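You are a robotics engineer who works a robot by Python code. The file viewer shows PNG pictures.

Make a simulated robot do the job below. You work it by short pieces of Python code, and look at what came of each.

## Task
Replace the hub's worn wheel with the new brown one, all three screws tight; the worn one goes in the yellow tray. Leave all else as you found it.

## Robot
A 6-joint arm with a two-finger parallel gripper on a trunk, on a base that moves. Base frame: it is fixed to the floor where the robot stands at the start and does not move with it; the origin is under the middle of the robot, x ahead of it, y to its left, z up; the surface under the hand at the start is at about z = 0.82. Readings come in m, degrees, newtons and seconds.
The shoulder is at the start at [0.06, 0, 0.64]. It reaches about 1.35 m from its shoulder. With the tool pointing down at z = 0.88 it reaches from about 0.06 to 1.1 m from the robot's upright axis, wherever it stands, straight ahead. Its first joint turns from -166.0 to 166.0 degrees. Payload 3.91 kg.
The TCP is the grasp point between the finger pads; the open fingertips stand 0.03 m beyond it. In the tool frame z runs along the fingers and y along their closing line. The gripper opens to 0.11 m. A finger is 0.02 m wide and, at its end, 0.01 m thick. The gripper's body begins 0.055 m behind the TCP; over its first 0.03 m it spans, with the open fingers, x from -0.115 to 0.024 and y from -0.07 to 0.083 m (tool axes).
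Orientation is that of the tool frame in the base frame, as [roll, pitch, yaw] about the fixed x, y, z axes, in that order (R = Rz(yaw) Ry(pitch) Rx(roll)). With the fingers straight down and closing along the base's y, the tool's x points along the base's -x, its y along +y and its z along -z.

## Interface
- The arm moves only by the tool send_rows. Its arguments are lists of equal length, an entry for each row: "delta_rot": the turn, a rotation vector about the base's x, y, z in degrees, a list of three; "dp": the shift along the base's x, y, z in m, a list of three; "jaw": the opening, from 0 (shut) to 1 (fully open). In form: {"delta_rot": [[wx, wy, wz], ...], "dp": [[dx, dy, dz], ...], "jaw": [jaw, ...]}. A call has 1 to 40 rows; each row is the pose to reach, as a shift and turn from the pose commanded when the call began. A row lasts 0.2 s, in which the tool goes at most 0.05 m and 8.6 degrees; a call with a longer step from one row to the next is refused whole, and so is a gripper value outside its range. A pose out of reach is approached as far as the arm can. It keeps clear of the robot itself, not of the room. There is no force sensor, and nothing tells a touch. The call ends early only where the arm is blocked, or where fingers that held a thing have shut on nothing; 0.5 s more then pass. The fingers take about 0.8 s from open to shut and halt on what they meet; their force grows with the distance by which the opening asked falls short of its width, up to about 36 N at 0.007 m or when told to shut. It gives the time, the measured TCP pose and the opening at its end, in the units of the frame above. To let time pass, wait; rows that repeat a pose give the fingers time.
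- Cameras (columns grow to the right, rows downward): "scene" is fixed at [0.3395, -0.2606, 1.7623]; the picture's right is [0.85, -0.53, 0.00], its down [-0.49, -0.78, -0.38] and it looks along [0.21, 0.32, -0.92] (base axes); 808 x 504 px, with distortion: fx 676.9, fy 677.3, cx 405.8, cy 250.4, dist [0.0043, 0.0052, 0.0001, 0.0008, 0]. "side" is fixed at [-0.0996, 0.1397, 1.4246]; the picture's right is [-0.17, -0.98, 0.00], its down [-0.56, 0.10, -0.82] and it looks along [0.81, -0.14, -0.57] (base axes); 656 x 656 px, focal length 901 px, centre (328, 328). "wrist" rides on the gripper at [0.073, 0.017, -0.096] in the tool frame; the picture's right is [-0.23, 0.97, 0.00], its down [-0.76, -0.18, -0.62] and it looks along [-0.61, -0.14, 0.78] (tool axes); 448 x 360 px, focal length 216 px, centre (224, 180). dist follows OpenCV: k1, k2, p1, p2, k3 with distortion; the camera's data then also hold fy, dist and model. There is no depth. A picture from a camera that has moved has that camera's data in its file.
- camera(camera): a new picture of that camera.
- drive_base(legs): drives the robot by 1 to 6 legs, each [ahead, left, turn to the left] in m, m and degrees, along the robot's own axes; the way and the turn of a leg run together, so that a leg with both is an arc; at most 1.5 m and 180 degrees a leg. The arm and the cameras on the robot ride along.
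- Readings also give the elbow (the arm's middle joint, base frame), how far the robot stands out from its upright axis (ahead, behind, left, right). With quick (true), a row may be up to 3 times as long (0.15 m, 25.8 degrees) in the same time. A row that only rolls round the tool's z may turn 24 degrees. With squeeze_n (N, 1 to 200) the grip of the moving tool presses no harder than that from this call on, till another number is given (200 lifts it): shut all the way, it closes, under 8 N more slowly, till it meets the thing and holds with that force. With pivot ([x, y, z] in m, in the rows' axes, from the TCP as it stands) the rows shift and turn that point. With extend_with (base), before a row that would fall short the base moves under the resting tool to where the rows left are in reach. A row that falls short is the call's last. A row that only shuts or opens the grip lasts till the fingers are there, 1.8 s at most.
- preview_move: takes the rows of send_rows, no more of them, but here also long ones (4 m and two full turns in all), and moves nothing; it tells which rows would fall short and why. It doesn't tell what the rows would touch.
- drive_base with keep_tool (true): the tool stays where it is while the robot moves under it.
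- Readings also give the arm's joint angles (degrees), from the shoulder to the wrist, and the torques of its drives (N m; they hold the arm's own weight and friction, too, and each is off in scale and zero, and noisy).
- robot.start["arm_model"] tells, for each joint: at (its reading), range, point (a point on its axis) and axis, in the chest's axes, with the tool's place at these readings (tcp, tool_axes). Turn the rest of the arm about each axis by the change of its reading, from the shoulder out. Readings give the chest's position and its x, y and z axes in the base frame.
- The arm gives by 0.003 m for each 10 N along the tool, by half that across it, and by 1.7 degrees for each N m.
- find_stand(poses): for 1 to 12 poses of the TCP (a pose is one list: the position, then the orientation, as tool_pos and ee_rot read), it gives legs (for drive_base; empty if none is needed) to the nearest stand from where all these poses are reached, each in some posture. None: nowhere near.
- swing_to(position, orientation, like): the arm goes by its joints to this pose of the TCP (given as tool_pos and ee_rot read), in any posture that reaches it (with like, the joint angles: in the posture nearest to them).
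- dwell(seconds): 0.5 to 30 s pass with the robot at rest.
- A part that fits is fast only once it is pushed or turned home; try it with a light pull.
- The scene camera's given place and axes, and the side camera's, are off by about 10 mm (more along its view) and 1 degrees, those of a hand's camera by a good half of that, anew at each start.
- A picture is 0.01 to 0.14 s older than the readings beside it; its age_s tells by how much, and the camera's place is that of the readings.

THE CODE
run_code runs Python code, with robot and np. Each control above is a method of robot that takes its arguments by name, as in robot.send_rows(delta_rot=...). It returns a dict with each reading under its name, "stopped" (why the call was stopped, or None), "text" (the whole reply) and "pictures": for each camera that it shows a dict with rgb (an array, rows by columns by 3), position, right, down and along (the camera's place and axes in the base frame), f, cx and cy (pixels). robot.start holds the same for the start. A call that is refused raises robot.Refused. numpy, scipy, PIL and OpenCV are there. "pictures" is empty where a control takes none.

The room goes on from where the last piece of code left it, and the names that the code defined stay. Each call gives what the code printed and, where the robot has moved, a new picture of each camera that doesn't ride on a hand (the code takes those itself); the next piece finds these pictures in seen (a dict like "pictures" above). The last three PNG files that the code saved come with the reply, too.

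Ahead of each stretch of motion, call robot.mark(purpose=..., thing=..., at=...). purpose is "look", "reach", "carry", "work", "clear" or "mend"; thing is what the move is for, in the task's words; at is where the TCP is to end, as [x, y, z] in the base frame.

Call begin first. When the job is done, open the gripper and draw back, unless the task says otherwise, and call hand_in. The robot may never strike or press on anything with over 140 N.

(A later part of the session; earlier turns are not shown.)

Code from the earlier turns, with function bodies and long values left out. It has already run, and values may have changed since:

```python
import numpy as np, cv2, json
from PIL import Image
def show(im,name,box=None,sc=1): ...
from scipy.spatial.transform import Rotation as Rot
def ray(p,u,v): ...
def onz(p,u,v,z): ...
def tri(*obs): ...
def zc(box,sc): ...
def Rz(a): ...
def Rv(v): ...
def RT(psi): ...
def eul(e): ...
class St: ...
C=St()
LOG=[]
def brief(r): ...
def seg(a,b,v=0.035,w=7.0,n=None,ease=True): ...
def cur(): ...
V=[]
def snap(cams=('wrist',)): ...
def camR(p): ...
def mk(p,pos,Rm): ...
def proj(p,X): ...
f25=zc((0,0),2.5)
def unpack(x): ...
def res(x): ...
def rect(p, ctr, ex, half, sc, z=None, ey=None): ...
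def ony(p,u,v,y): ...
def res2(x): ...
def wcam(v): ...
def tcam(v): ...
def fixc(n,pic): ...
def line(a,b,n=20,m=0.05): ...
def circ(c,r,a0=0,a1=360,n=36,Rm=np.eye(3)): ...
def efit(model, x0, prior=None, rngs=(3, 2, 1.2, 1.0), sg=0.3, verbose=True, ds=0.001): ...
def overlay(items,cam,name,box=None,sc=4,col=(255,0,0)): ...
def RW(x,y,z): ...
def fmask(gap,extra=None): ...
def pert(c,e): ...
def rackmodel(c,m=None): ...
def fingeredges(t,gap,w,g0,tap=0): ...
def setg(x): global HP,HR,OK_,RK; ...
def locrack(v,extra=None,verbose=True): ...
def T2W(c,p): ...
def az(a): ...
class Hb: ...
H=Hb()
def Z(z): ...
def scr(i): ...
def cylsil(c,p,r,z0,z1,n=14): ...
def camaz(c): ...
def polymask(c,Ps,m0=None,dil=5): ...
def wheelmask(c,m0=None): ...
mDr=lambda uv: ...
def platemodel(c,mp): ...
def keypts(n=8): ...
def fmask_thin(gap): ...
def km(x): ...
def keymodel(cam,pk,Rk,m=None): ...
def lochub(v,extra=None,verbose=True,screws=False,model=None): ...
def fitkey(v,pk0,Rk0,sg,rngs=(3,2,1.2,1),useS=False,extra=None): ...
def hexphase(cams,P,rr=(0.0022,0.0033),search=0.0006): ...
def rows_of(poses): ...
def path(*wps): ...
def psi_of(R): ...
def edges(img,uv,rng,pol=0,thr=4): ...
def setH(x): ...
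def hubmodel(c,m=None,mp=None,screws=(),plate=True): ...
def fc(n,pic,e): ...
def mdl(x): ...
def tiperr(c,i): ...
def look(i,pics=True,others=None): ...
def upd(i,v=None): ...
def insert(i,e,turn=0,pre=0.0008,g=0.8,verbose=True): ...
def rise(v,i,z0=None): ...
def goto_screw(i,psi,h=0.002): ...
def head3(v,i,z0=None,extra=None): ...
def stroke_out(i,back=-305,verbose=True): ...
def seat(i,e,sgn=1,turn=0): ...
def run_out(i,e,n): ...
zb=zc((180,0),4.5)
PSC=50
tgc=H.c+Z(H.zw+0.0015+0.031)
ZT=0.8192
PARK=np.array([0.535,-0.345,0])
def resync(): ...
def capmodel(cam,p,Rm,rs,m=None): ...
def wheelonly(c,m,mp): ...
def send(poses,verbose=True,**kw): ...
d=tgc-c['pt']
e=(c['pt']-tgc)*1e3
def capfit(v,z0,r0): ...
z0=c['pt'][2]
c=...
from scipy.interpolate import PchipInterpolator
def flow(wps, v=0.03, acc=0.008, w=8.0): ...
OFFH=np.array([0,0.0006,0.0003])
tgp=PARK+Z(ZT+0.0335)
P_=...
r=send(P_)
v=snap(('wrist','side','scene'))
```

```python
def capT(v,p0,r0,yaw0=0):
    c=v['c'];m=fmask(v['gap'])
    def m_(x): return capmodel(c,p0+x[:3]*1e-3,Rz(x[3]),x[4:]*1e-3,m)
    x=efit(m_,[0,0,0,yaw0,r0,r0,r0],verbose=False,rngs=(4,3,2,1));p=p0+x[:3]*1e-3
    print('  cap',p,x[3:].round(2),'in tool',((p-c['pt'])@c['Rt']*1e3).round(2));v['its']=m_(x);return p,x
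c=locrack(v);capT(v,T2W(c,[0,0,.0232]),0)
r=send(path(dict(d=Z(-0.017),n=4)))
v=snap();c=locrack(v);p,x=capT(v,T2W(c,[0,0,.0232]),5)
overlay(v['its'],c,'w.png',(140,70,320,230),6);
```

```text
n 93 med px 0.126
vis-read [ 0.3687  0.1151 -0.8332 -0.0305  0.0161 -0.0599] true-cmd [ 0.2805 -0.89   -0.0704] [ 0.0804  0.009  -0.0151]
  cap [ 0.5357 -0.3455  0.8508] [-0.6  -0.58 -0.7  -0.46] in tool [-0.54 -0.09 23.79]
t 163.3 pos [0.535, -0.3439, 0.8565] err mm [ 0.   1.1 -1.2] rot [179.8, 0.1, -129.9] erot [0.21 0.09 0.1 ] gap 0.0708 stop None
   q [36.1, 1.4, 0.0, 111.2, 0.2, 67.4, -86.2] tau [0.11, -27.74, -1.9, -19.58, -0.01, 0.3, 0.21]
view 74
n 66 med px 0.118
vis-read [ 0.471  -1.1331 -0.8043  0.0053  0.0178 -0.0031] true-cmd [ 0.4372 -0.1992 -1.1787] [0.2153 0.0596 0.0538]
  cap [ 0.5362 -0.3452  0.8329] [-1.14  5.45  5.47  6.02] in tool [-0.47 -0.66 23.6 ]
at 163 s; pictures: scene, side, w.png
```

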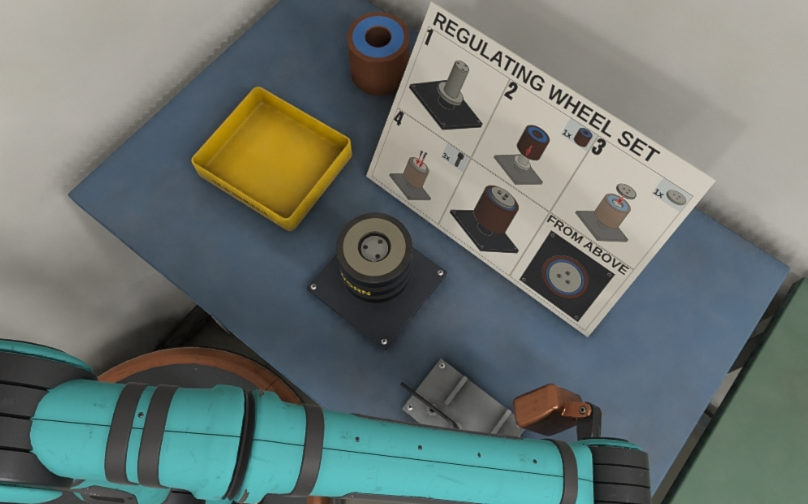

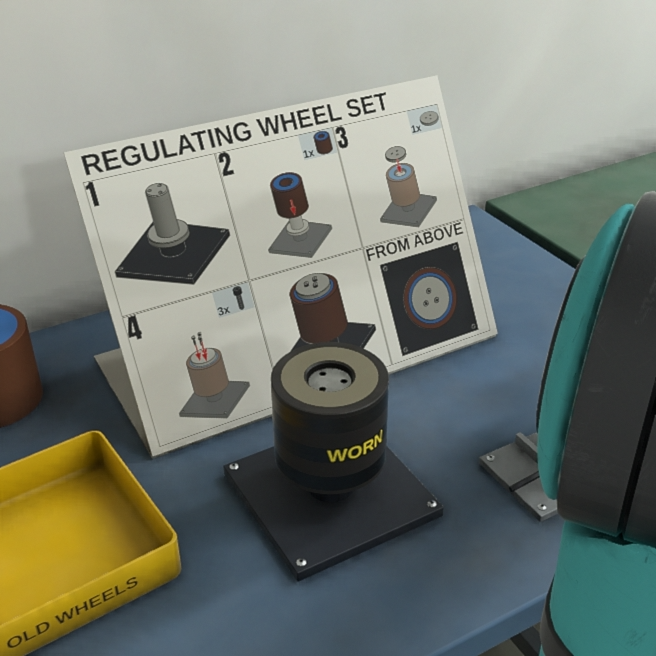

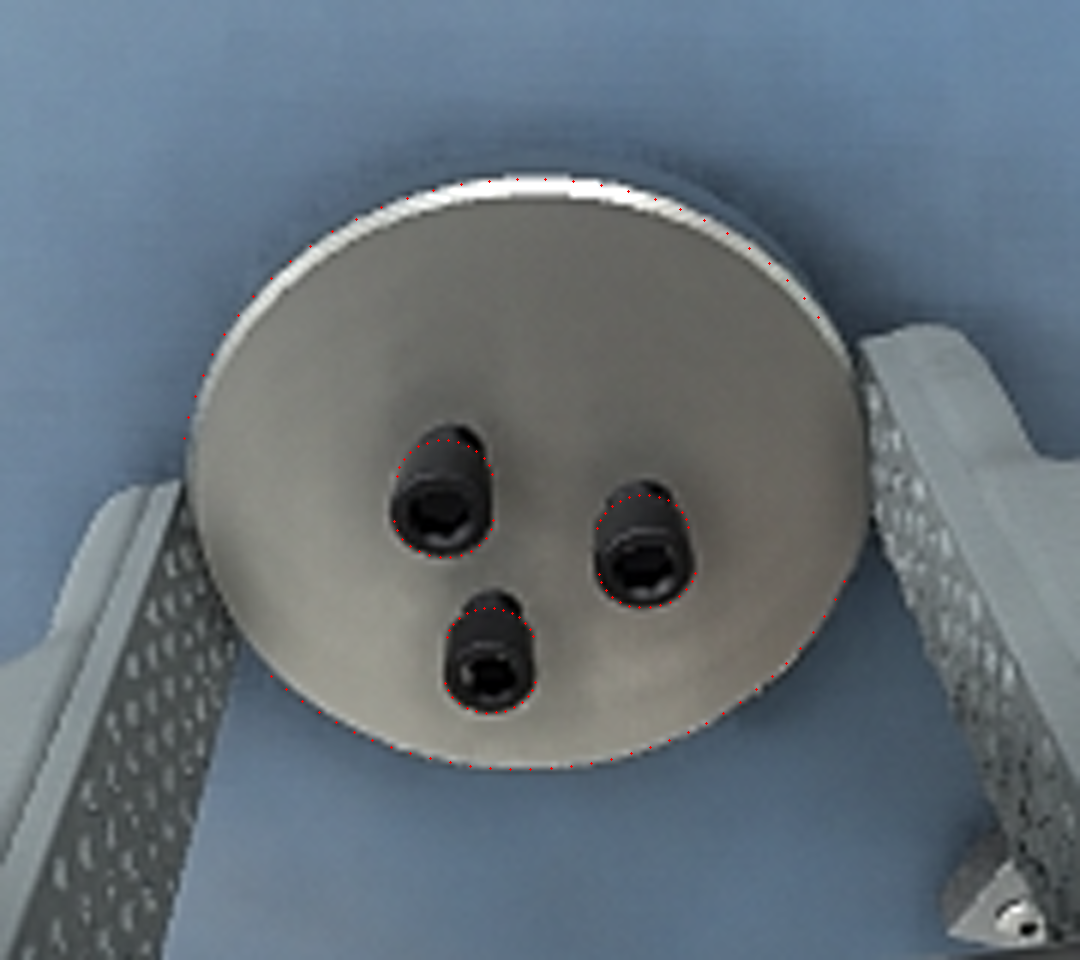

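```python
r=send(path(dict(d=Z(-0.0045),n=2)))
v=snap();c=locrack(v);print(c['pt'])
if r['joint torques'][3]>-19.0:
    robot.mark(purpose='clear',thing='cap',at=list(C.p+Z(0.04)))
    r=send(path(dict(j=0.8,n=1),dict(d=Z(0.03),j=0.85,n=2)))
    v=snap();c=locrack(v);PCAP,x=capT(v,T2W(V[-2]['c'],[0,0,.0232]),9.5);VPARK=v
    overlay(v['its'],c,'a.png',(140,50,320,210),6)
    tgw=H.c+Z(H.zw-0.025)
    robot.mark(purpose='reach',thing='worn wheel',at=list(tgw))
    r=send(flow([([0.528,-0.29,0.96],50,1),([0.505,-0.11,1.02],50,1),([0.492,0.01,1.02],50,1),(tgw-OFFH+Z(0.064),50,1)],v=0.045,acc=0.02))
    v=snap(('wrist','side'));c=lochub(v,model=wheelonly);print((c['pt']-tgw)*1e3)
    overlay(v['its'],c,'w.png',(100,20,380,240),4);
```

```text
t 163.8 pos [0.5351, -0.3438, 0.8565] err mm [0.1 1.2 3.3] rot [179.8, 0.2, -129.9] erot [0.28 0.02 0.1 ] gap 0.0708 stop None
   q [36.1, 1.5, 0.0, 111.1, 0.2, 67.4, -86.2] tau [0.8, -21.04, -1.93, -15.57, -0.26, -0.41, 0.19]
view 75
n 66 med px 0.124
vis-read [ 0.358  -0.966  -0.8904 -0.0181  0.0231 -0.0364] true-cmd [0.4559 0.1075 3.2236] [0.2365 0.0249 0.0251]
[ 0.5355 -0.3449  0.8564]
t 165.2 pos [0.5347, -0.3449, 0.8825] err mm [-0.3  0.1 -0.7] rot [-179.9, 0.1, -130.0] erot [ 0.01 -0.14 -0.  ] gap 0.0933 stop None
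   q [36.1, 0.7, 0.0, 109.2, 0.3, 69.9, -86.2] tau [0.84, -25.72, -2.03, -18.8, -0.12, 0.49, 0.15]
view 76
n 59 med px 0.122
vis-read [ 0.7775 -0.5801 -0.5556  0.0089  0.0577 -0.0608] true-cmd [ 1.1473 -0.2631 -1.0556] [ 0.0852 -0.1398 -0.0143]
  cap [ 0.5361 -0.3448  0.8323] [-2.22  5.59  4.93  5.65] in tool [-0.18  0.34 49.8 ]
t 168.9 pos [0.4905, 0.0396, 0.9969] err mm [ 0.6  0.4 -0.9] rot [-180.0, 0.1, -130.1] erot [ 0.08 -0.06 -0.1 ] gap 0.1088 stop None
   q [-5.3, -16.0, 0.0, 112.9, 0.1, 83.0, -44.6] tau [0.98, -9.32, -2.04, -19.43, 0.04, 0.29, 0.15]
view 77
vis-read [-0.71  0.54 -0.   -0.03 -0.06  0.02] true-cmd [-0.09  1.74 -0.6 ] [ 0.04 -0.17 -0.06]
[-0.094   1.1436 63.0979]
at 169 s; pictures: scene, side, a.png, w.png
```

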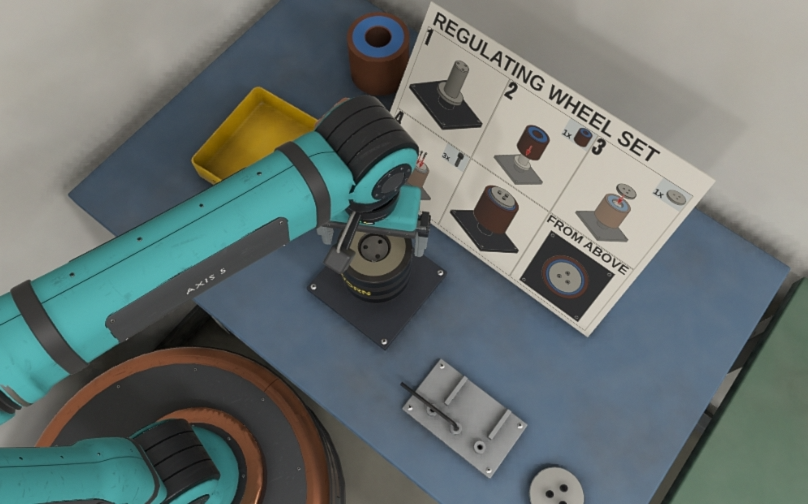

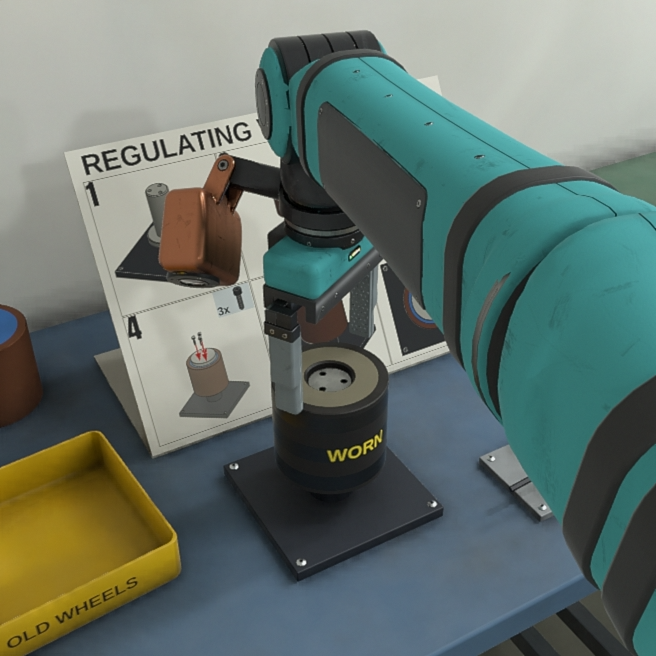

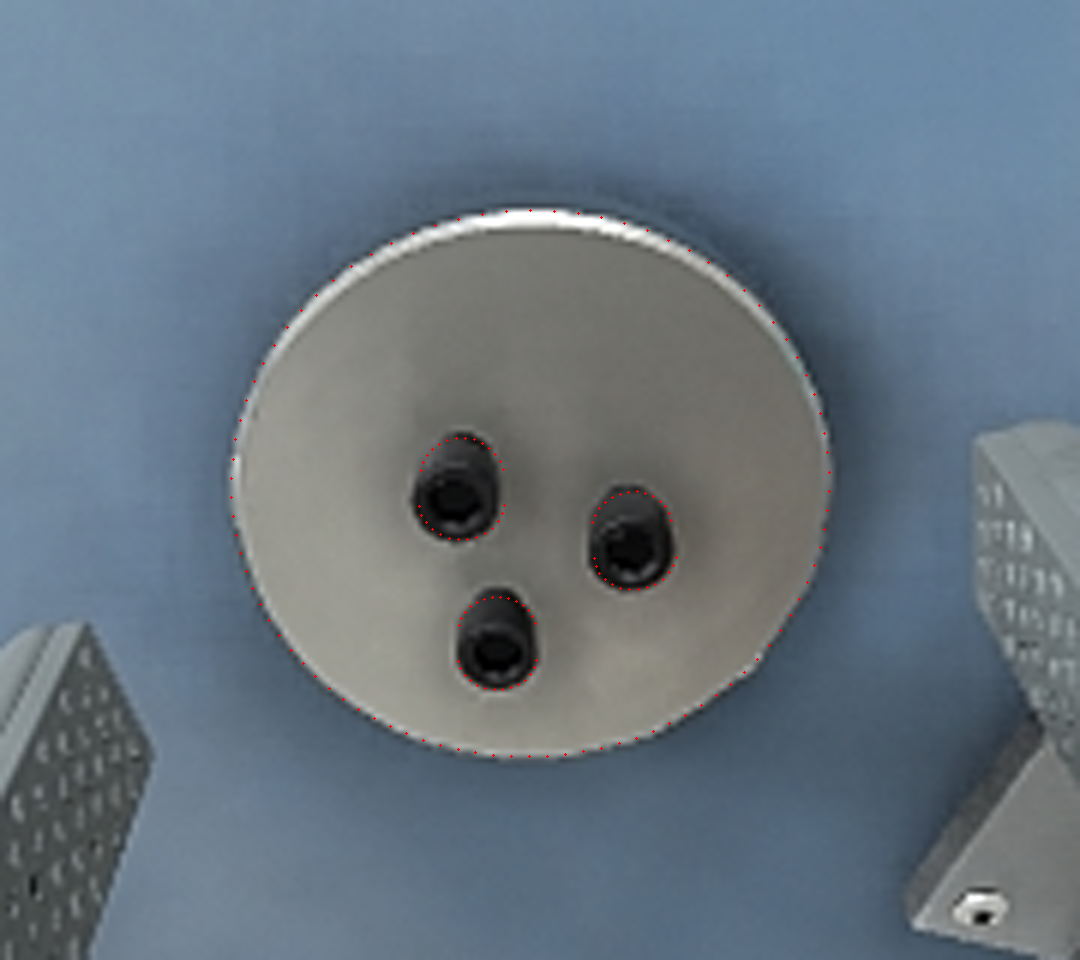

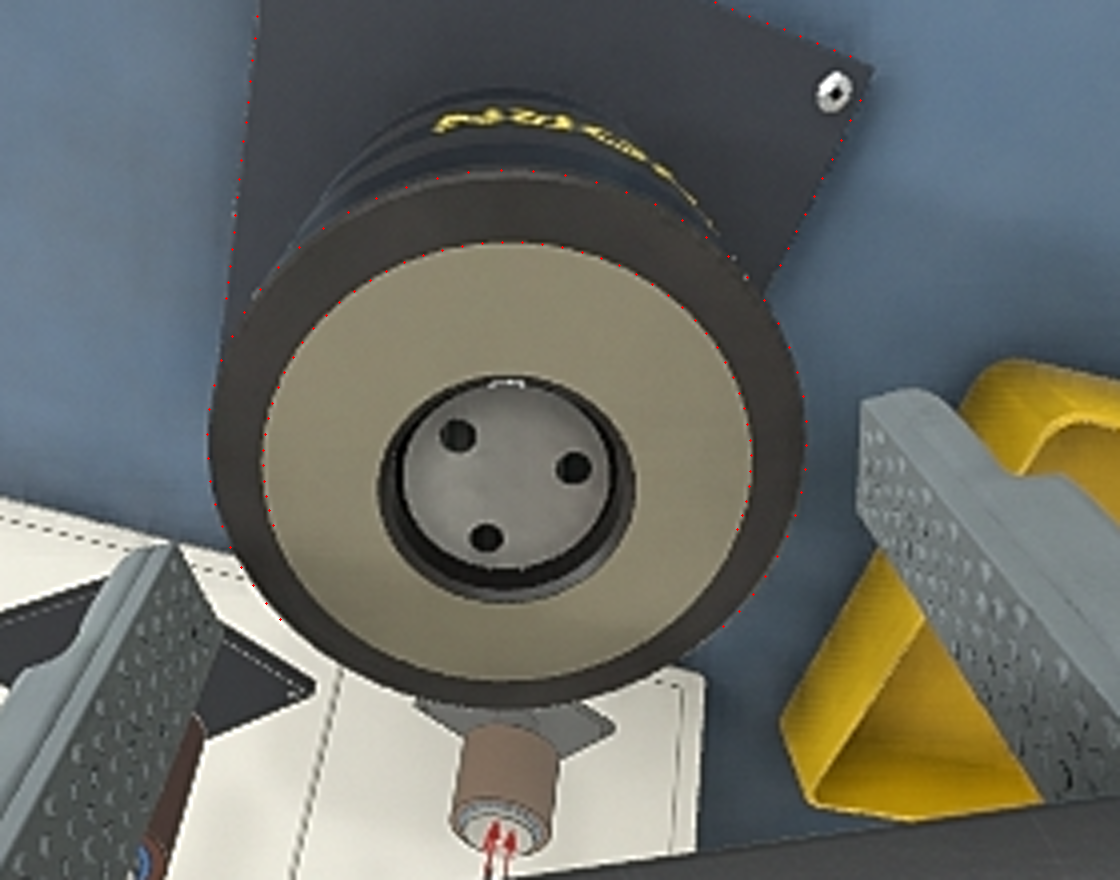

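```python
cD=fixc('D',V[73]['side']);cS=fixc('S',V[73]['scene']);cw=V[77]['c']
def m_(x):
    it=[];p=H.c+np.r_[x[:2],0]*1e-3+Z(x[2]*1e-3)
    for cm in(cw,cD,cS):
        a=camaz(cm)
        it+=[(cm,circ(p+x[3]*1e-3*az(x[4]+120*i),x[5]*1e-3,n=20),0) for i in range(3)]+[(cm,circ(p,x[6]*1e-3,a+70,a+290,40),0),(cm,circ(H.c+Z(H.zw)+np.r_[x[8:10],0]*1e-3,x[7]*1e-3,n=50),0)]
    return it
x=efit(m_,[0,0,953.5,12,20,2.9,18,21.7,0,0]);print(x.round(2));HT=x.copy()
r=send(path(dict(d=[0,-0.0009,-0.012],n=1),dict(d=[0,0,-0.051],n=3),dict(n=1),dict(j=0,n=1)))
def wheelz(dz):
    def f(c,m,mp):
        p=H.c+Z(H.zw+dz);a=camaz(c)
        return [(c,circ(p,H.rb,n=90),0,m),(c,circ(p,0.0217,n=60),0,m),(c,circ(p,H.rw,a-125,a+125,50),0,m)]+platemodel(c,mp)+rackmodel(c,mp)
    return f
v=snap(('wrist','side'));c=lochub(v,model=wheelz(0));e=(c['pt']-tgw)*1e3;print(e)
overlay(v['its'],c,'w.png',None,2.5);VW0=v
```

```text
n 446 med px 0.119
[  0.09  -0.02 953.34  12.04  20.16   3.1   18.03  22.05   0.28   0.11]
t 171.0 pos [0.4891, 0.0403, 0.935] err mm [-0.8  2.   0.2] rot [179.9, 0.1, -130.0] erot [0.14 0.01 0.  ] gap 0.0994 stop None
   q [-5.1, -15.4, 0.0, 119.0, 0.1, 76.3, -44.9] tau [2.18, -7.77, -2.17, -17.47, -1.51, -0.14, 0.38]
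view 78
vis-read [-0.21 -0.43 -1.73 -0.08 -0.01  0.01] true-cmd [-0.37  1.09 -1.42] [ 0.02 -0.01  0.02]
[-0.3672 -0.406  -0.7224]
at 171 s; pictures: scene, side, w.png
```

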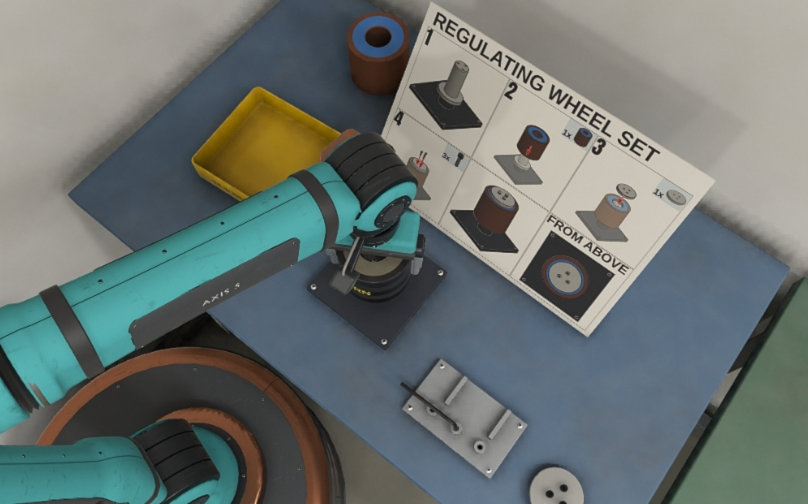

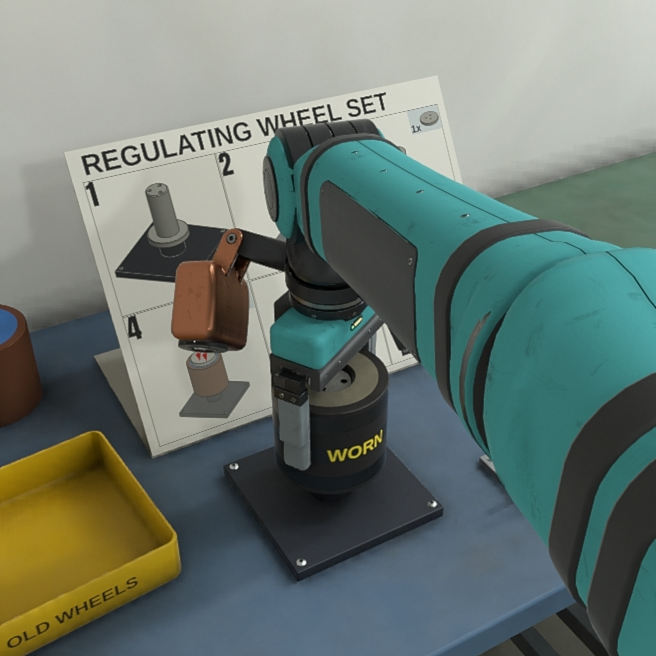

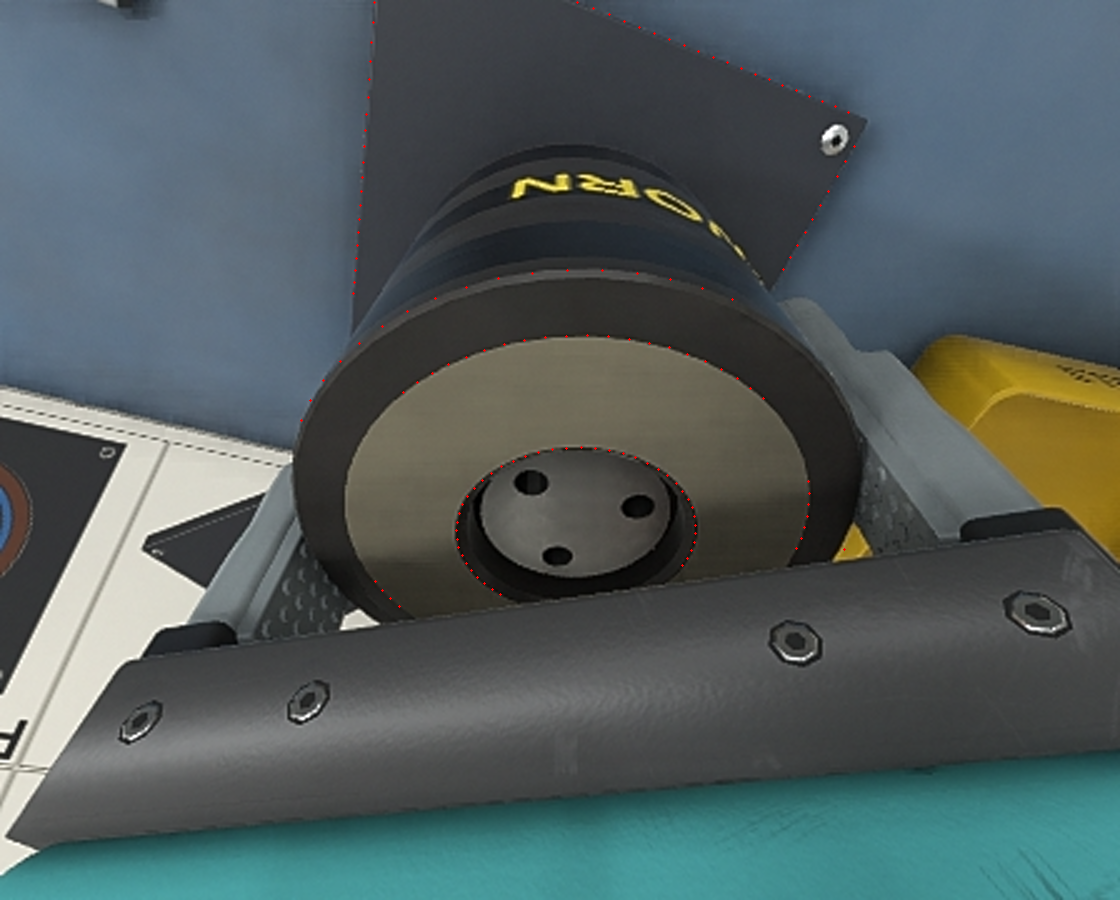

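```python
TRAY=np.array([0.455,0.298,0])
robot.mark(purpose='carry',thing='worn wheel',at=list(TRAY+Z(0.887)))
r=send(path(dict(d=[0.0001,0.0008,0.004],n=1),dict(d=[0,0,0.026],n=3)))
def wheelT(v):
    t=tcam(v);m=fmask(v['gap'])
    def m_(x):
        p=x[:3]*1e-3;Rm=Rv([x[3],x[4],0]);return [(t,circ(p,H.rb,n=120,Rm=Rm),0,m),(t,circ(p,0.022,n=80,Rm=Rm),0,m)]
    x=efit(m_,[0,0,-25.5,0,0],verbose=False,rngs=(5,3,2,1));print('  wheel top in tool',x.round(2));return x
wheelT(VW0);v=snap(('wrist','side'));x=wheelT(v)
```

```text
t 172.3 pos [0.4903, 0.039, 0.9603] err mm [ 0.3 -0.1 -4.5] rot [179.8, 0.0, -129.9] erot [0.13 0.15 0.1 ] gap 0.0994 stop None
   q [-5.1, -15.7, 0.0, 116.3, 0.1, 79.6, -44.8] tau [2.44, -13.91, -2.0, -30.82, -0.68, -1.43, 0.13]
  wheel top in tool [ -0.7   -0.05 -25.67   0.03   0.11]
view 79
  wheel top in tool [ -0.72  -0.06 -25.68   0.03   0.09]
at 172 s; pictures: scene, side
```

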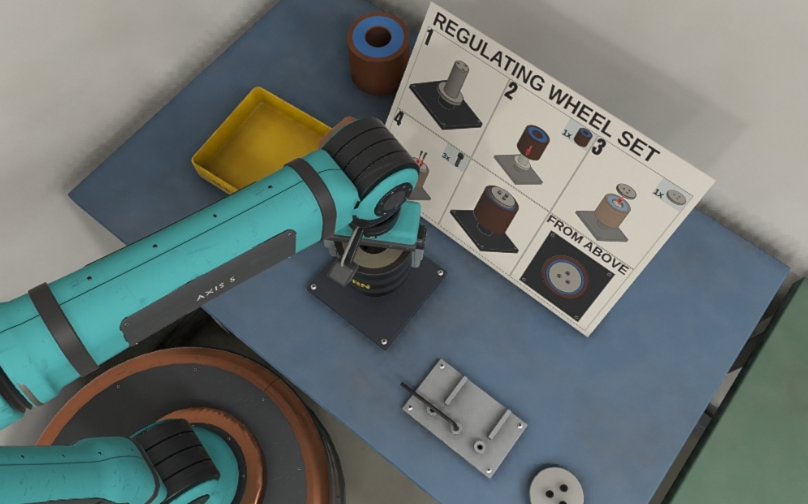

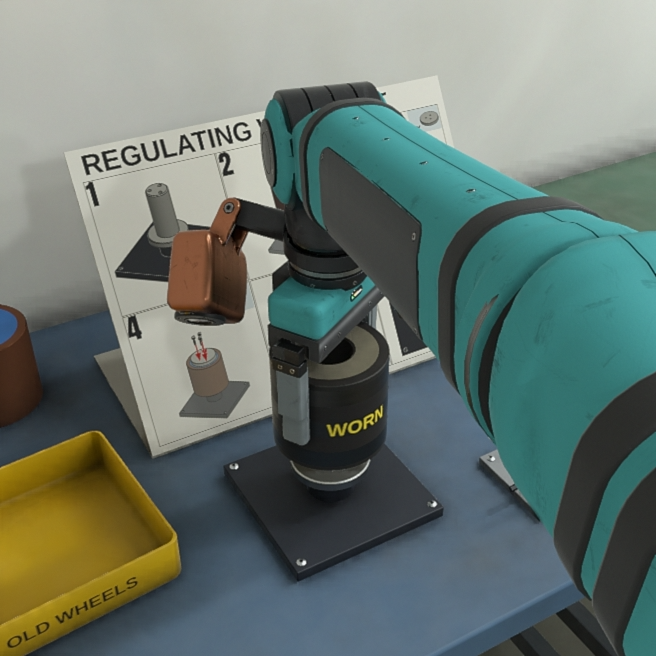

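```python
r=send(path(dict(d=[-0.0007,0.0005,0.01],n=1),dict(d=[0,0,0.058],n=4),dict(d=[0,0,0.008],n=1)))
v=snap(('wrist','side'));x=wheelT(v);show(v['side']['rgb'],'a.png',(230,250,440,520),4)
cD=fixc('D',v['side']);c=wcam(v);pw_=T2W(c,x[:3]*1e-3)
def m_(x): return [(cD,circ(pw_+[0,x[1]*1e-3,-x[0]*1e-3],0.0495,100,240,40),0)]
print(pw_)
```

```text
t 173.8 pos [0.4898, 0.0404, 1.0399] err mm [ 0.5  0.8 -0.9] rot [179.8, 0.0, -130.1] erot [ 0.13  0.15 -0.1 ] gap 0.0994 stop None
   q [-5.3, -16.0, 0.0, 108.4, 0.1, 87.5, -44.7] tau [0.36, -14.66, -2.15, -26.64, -0.14, 0.24, 0.18]
view 80
  wheel top in tool [ -0.71  -0.06 -25.69   0.02   0.13]
[0.4905 0.0406 1.0657]
at 174 s; pictures: scene, side, a.png
```

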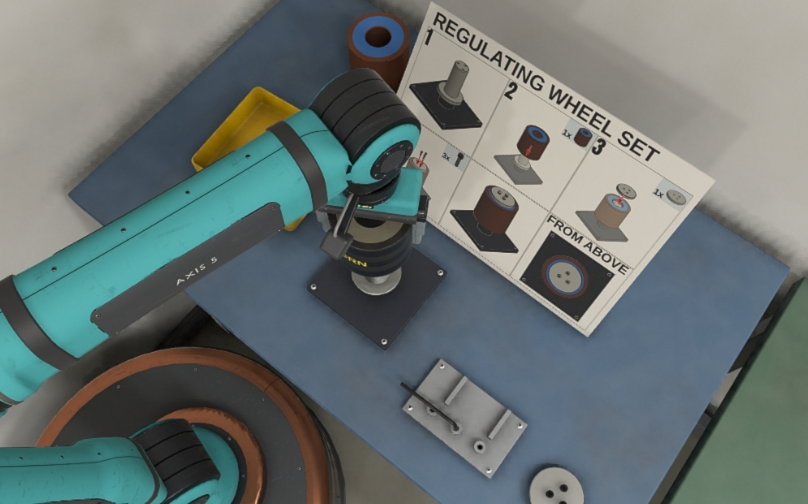

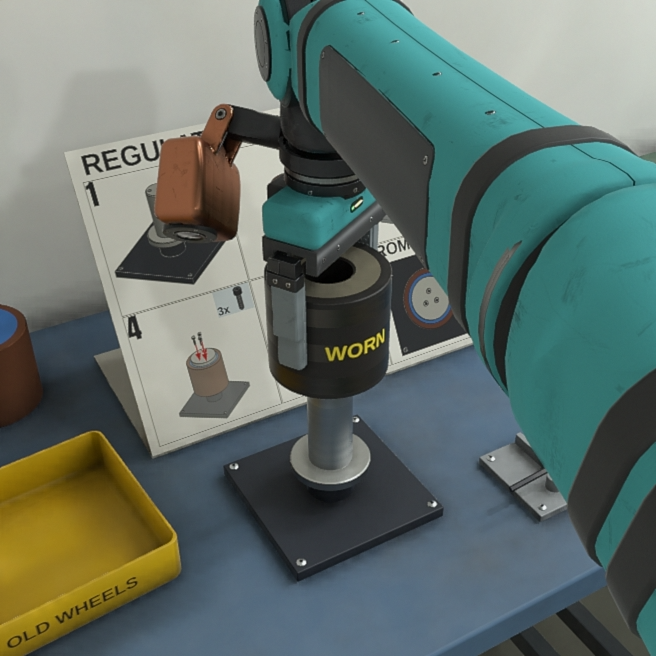

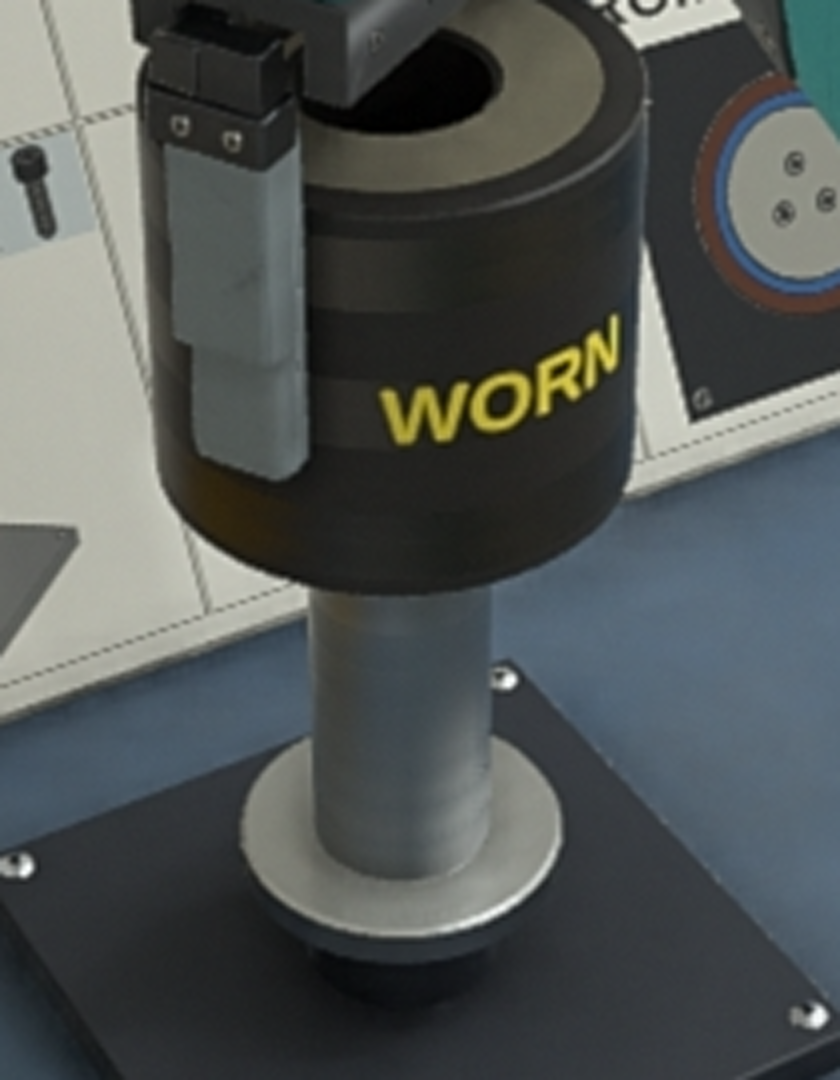

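```python
x=efit(m_,[90,0],rngs=(5,2,1));print('height',x);WH=x[0]*1e-3
x=efit(lambda x:[(cD,circ(H.c+Z(x[0]*1e-3),x[1]*1e-3,40,300,60),0)],[868,36]);print('flange',x)
cS=fixc('S',V[0]['scene']);cD0=fixc('D',V[0]['side'])
print('floor corner',tri((cS,*zb(368,462)),(V[62]['c'],*f25(962,522)),(V[55]['c'],*f25(3,370))))
def m_(x):
    p=x[:3]*1e-3
    return [(cS,circ(p,0.041,n=60),0),(cS,circ(p,0.022,n=60),0),(cS,circ(p,x[3]*1e-3,-20,140,n=40),0),(cD0,circ(p,0.041,n=100),0),(cD0,circ(p,x[3]*1e-3,-70,30,n=40),0)]
p0=onz(cS,*zb(892,164),0.909)
x=efit(m_,np.r_[p0*1e3,50],rngs=(3,2,1));print('new wheel',x,efit.sd);NW=x.copy()
a=overlay(m_(x),cS,None,(330,0,430,110),8);b=overlay(m_(x),cD0,None,(0,290,80,436),6)
Image.fromarray(np.hstack([a[:876],b])).save('a.png')
if pw_[2]-WH>0.962:
    tg=TRAY+Z(0.823+WH-0.0257)
    r=send(flow([([0.48,0.11,1.038],50,0),([0.462,0.24,0.985],50,0),(tg+[0,-0.003,0.06],50,0),(tg+Z(0.008),50,0)],v=0.03,acc=0.007))
    v=snap(('wrist','side'));x=wheelT(v);show(v['wrist']['rgb'],'w.png',None,2.5)
```

```text
n 40 med px 0.131
height [91.9248  0.1053]
n 60 med px 0.121
flange [867.6754  36.1325]
floor corner (array([0.4873, 0.4106, 0.8297]), [0.0007, 0.0013, 0.0011])
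n 206 med px 0.117
new wheel [691.6743 369.3633 907.5819  49.4795] [0.1086 0.0919 0.1458 0.1351]
t 177.3 pos [0.455, 0.2986, 0.8953] err mm [ 0.   0.6 -1.9] rot [179.9, 0.0, -130.1] erot [ 0.06  0.08 -0.1 ] gap 0.0994 stop None
   q [-37.2, -8.4, 0.0, 117.1, 0.0, 71.2, -12.7] tau [0.59, -23.15, -2.12, -26.96, -0.22, 0.21, 0.18]
view 81
  wheel top in tool [ -0.74  -0.06 -25.69   0.05   0.13]
at 177 s; pictures: scene, side, a.png, w.png
```

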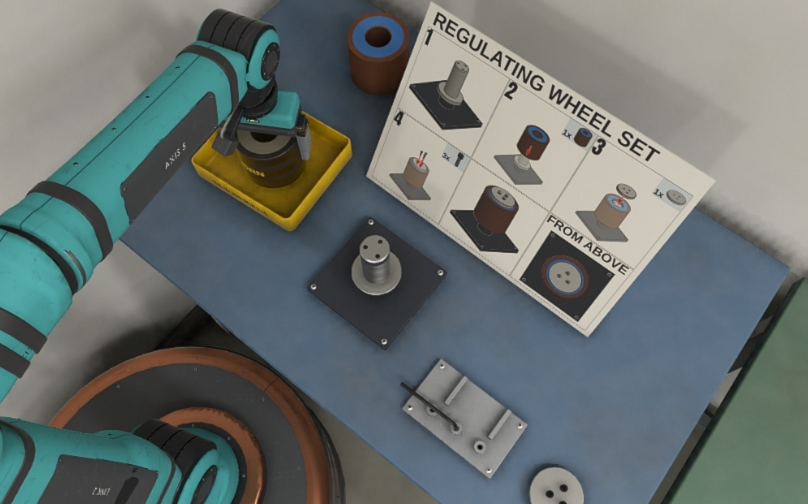

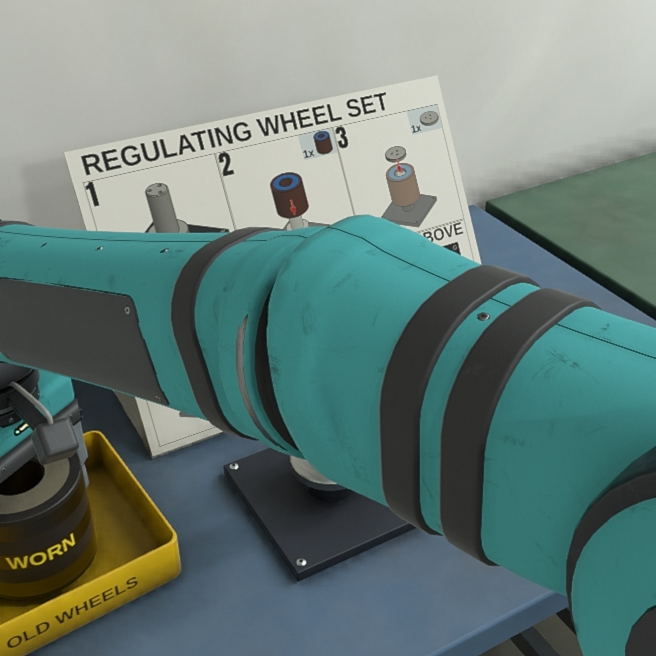

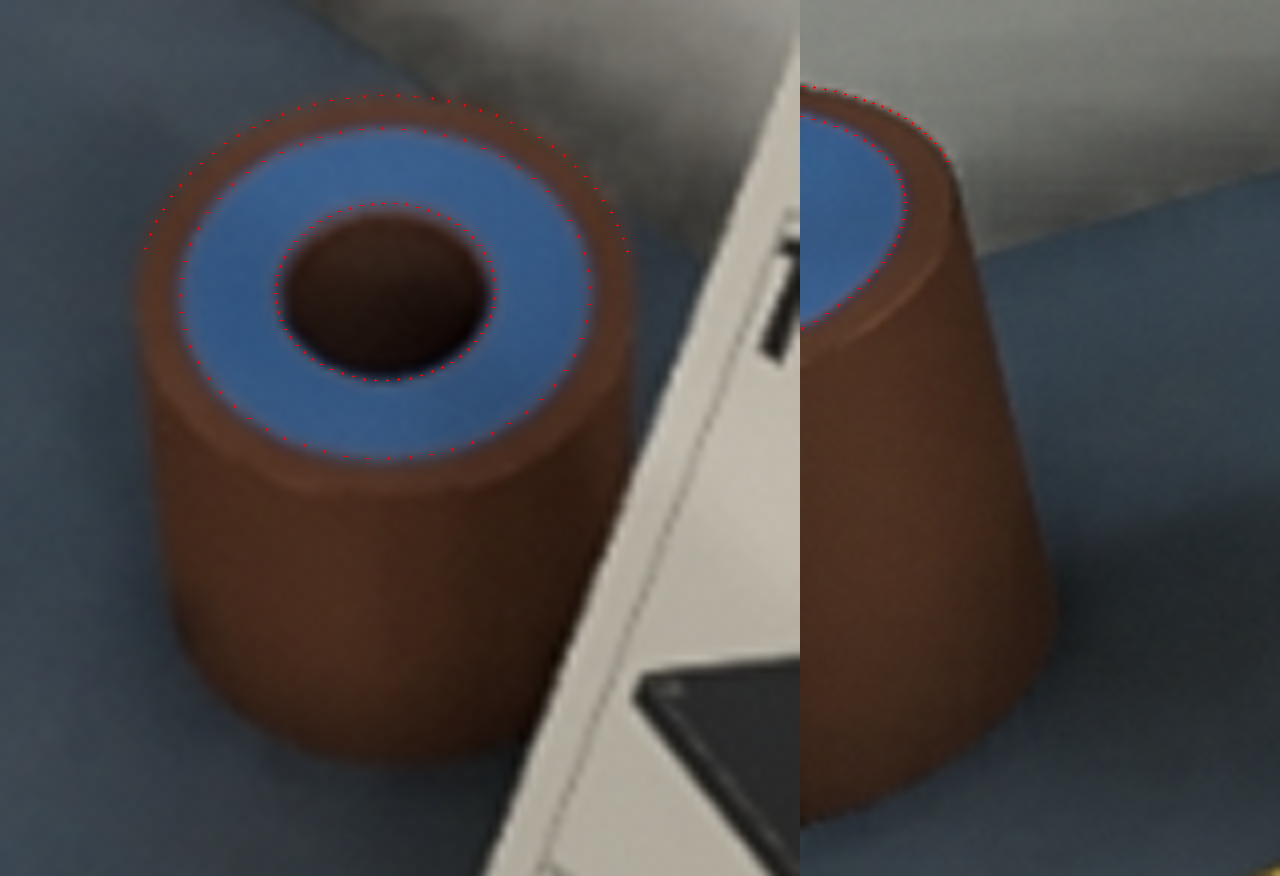

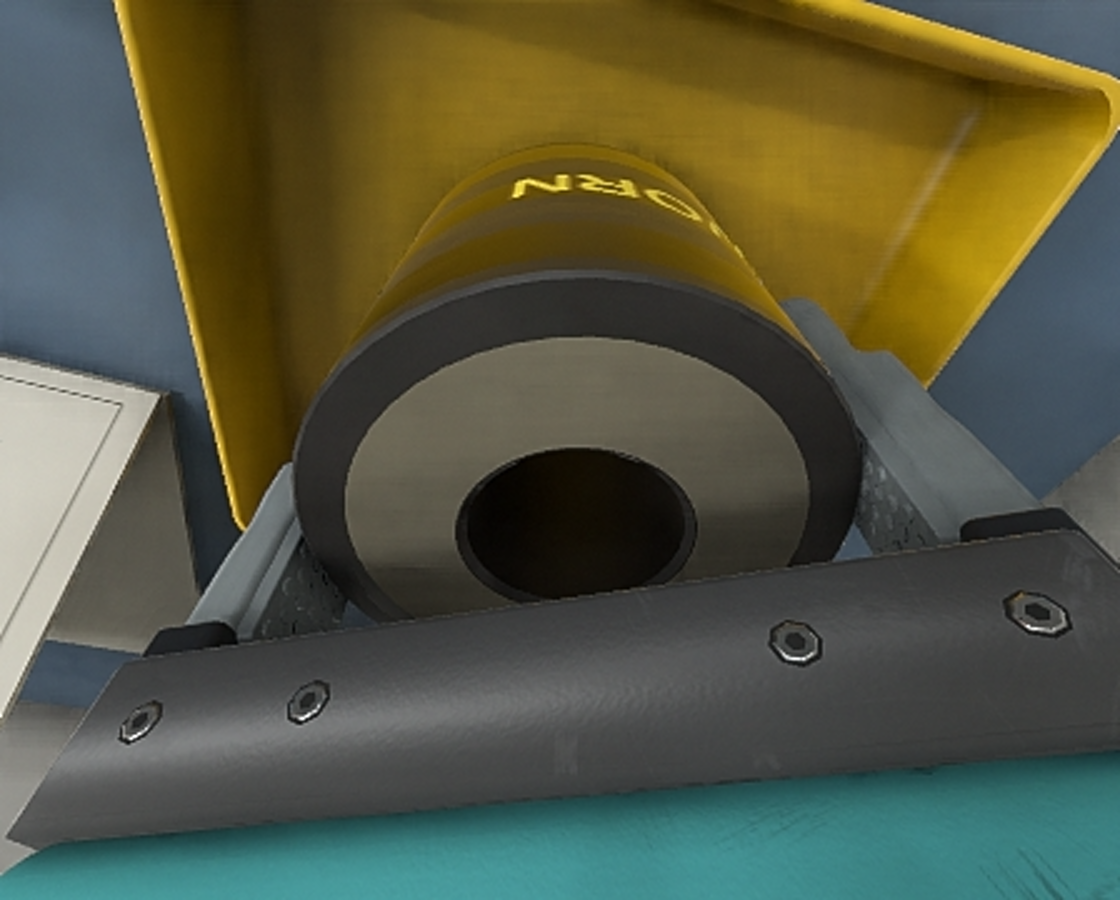

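```python
r=send(path(dict(d=Z(-0.0105),n=3)))
for k in range(3):
    if r['joint torques'][3]>-23: break
    r=send(path(dict(d=Z(-0.0025),n=1)))
if r['joint torques'][3]>-23:
    robot.mark(purpose='clear',thing='worn wheel',at=list(C.p+Z(0.075)))
    r=send(path(dict(j=1,n=1)))
    NWc=np.r_[NW[:2]*1e-3,0.910];tgn=NWc+Z(-0.0255)
    robot.mark(purpose='reach',thing='new brown wheel',at=list(tgn))
    p=C.p.copy()
    r=send(flow([(p+Z(0.04),50,1),(p+Z(0.072),50,1),(p+[0.05,0.022,0.092],50,1),(tgn+[-0.06,-0.005,0.09],50,1),(tgn+Z(0.072),50,1)],v=0.042,acc=0.015))
    v=snap(('wrist','side','scene'));c=wcam(v);m=fmask(v['gap'])
    def m_(x):
        p=x[:3]*1e-3;return [(c,circ(p,H.rb,n=90),0,m),(c,circ(p,0.022,n=60),0,m)]
    x=efit(m_,NWc*1e3,rngs=(8,5,3,2,1));print(x,'rel',x-c['pt']*1e3)
    overlay(m_(x),c,'w.png',None,2.5);
```

```text
t 178.2 pos [0.4544, 0.2994, 0.8872] err mm [-0.6  1.4  0.5] rot [179.9, 0.0, -130.1] erot [ 0.06  0.08 -0.1 ] gap 0.0994 stop None
   q [-37.2, -8.2, 0.0, 117.6, 0.0, 70.4, -12.7] tau [0.23, -19.64, -2.19, -21.58, -0.72, -0.68, 0.29]
t 178.8 pos [0.4556, 0.299, 0.885] err mm [ 0.6  1.  -1.7] rot [179.9, 0.1, -130.0] erot [0.14 0.01 0.  ] gap 0.1098 stop None
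   q [-37.1, -8.0, 0.0, 117.8, 0.0, 70.1, -12.9] tau [0.24, -17.23, -1.99, -18.36, -0.15, 0.24, 0.22]
t 181.5 pos [0.6936, 0.369, 0.9527] err mm [ 1.9 -0.4 -3.8] rot [179.9, 0.1, -130.0] erot [0.14 0.01 0.  ] gap 0.1098 stop None
   q [-30.3, 13.3, 0.0, 86.2, 0.0, 80.3, -19.7] tau [0.32, -40.06, -2.03, -19.1, -0.16, 0.24, 0.19]
view 82
n 150 med px 0.124
[692.1962 366.9544 909.1287] rel [ -1.3473  -2.5529 -43.932 ]
at 182 s; pictures: scene, side, w.png
```

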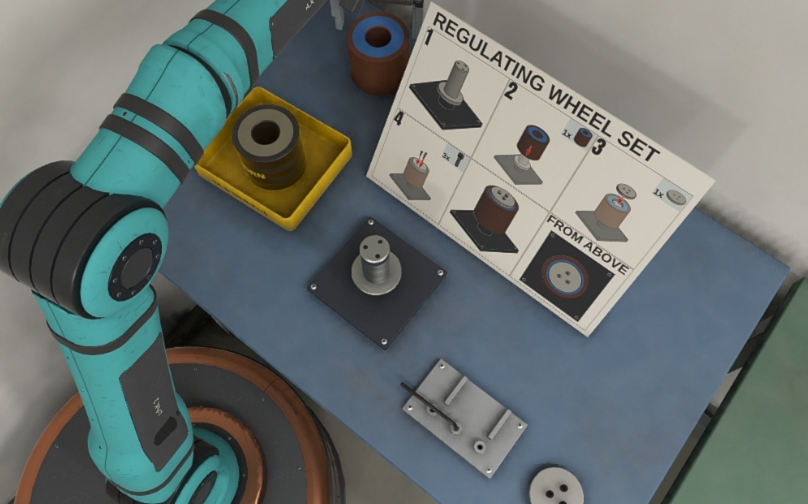

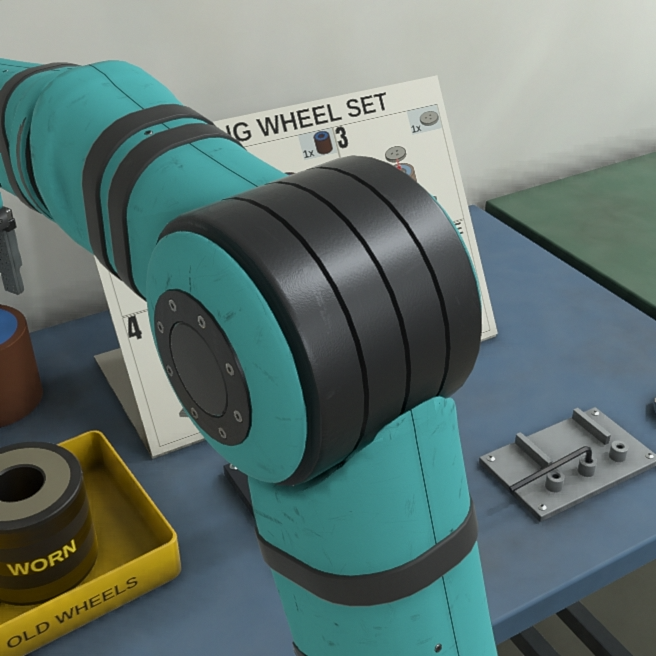

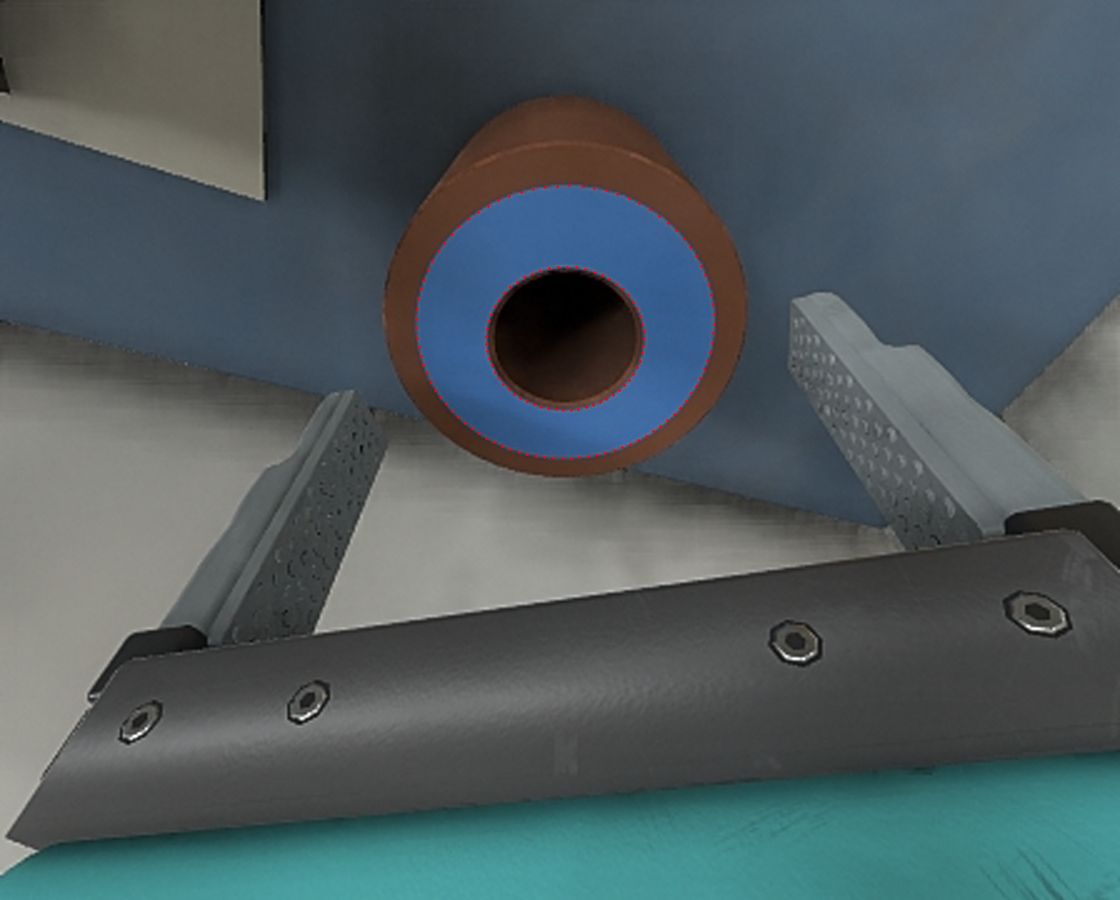

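```python
r=send(path(dict(d=[-0.0013,-0.0025,-0.010],n=1),dict(d=[0,0,-0.0595],n=3),dict(n=1),dict(j=0,n=1)))
v=snap(('wrist',));x=wheelT(v);show(v['wrist']['rgb'],'w.png',None,2)
```

```text
t 183.8 pos [0.6915, 0.3669, 0.8842] err mm [ 1.1  0.  -2.8] rot [179.9, -0.2, -130.1] erot [-0.09  0.21 -0.1 ] gap 0.0998 stop None
   q [-30.3, 14.0, 0.0, 92.6, 0.0, 73.3, -19.7] tau [-1.29, -40.18, -2.06, -19.35, -0.48, -0.55, 0.25]
view 83
  wheel top in tool [ -0.29  -0.04 -25.5    0.08  -0.25]
at 184 s; pictures: scene, side, w.png
```

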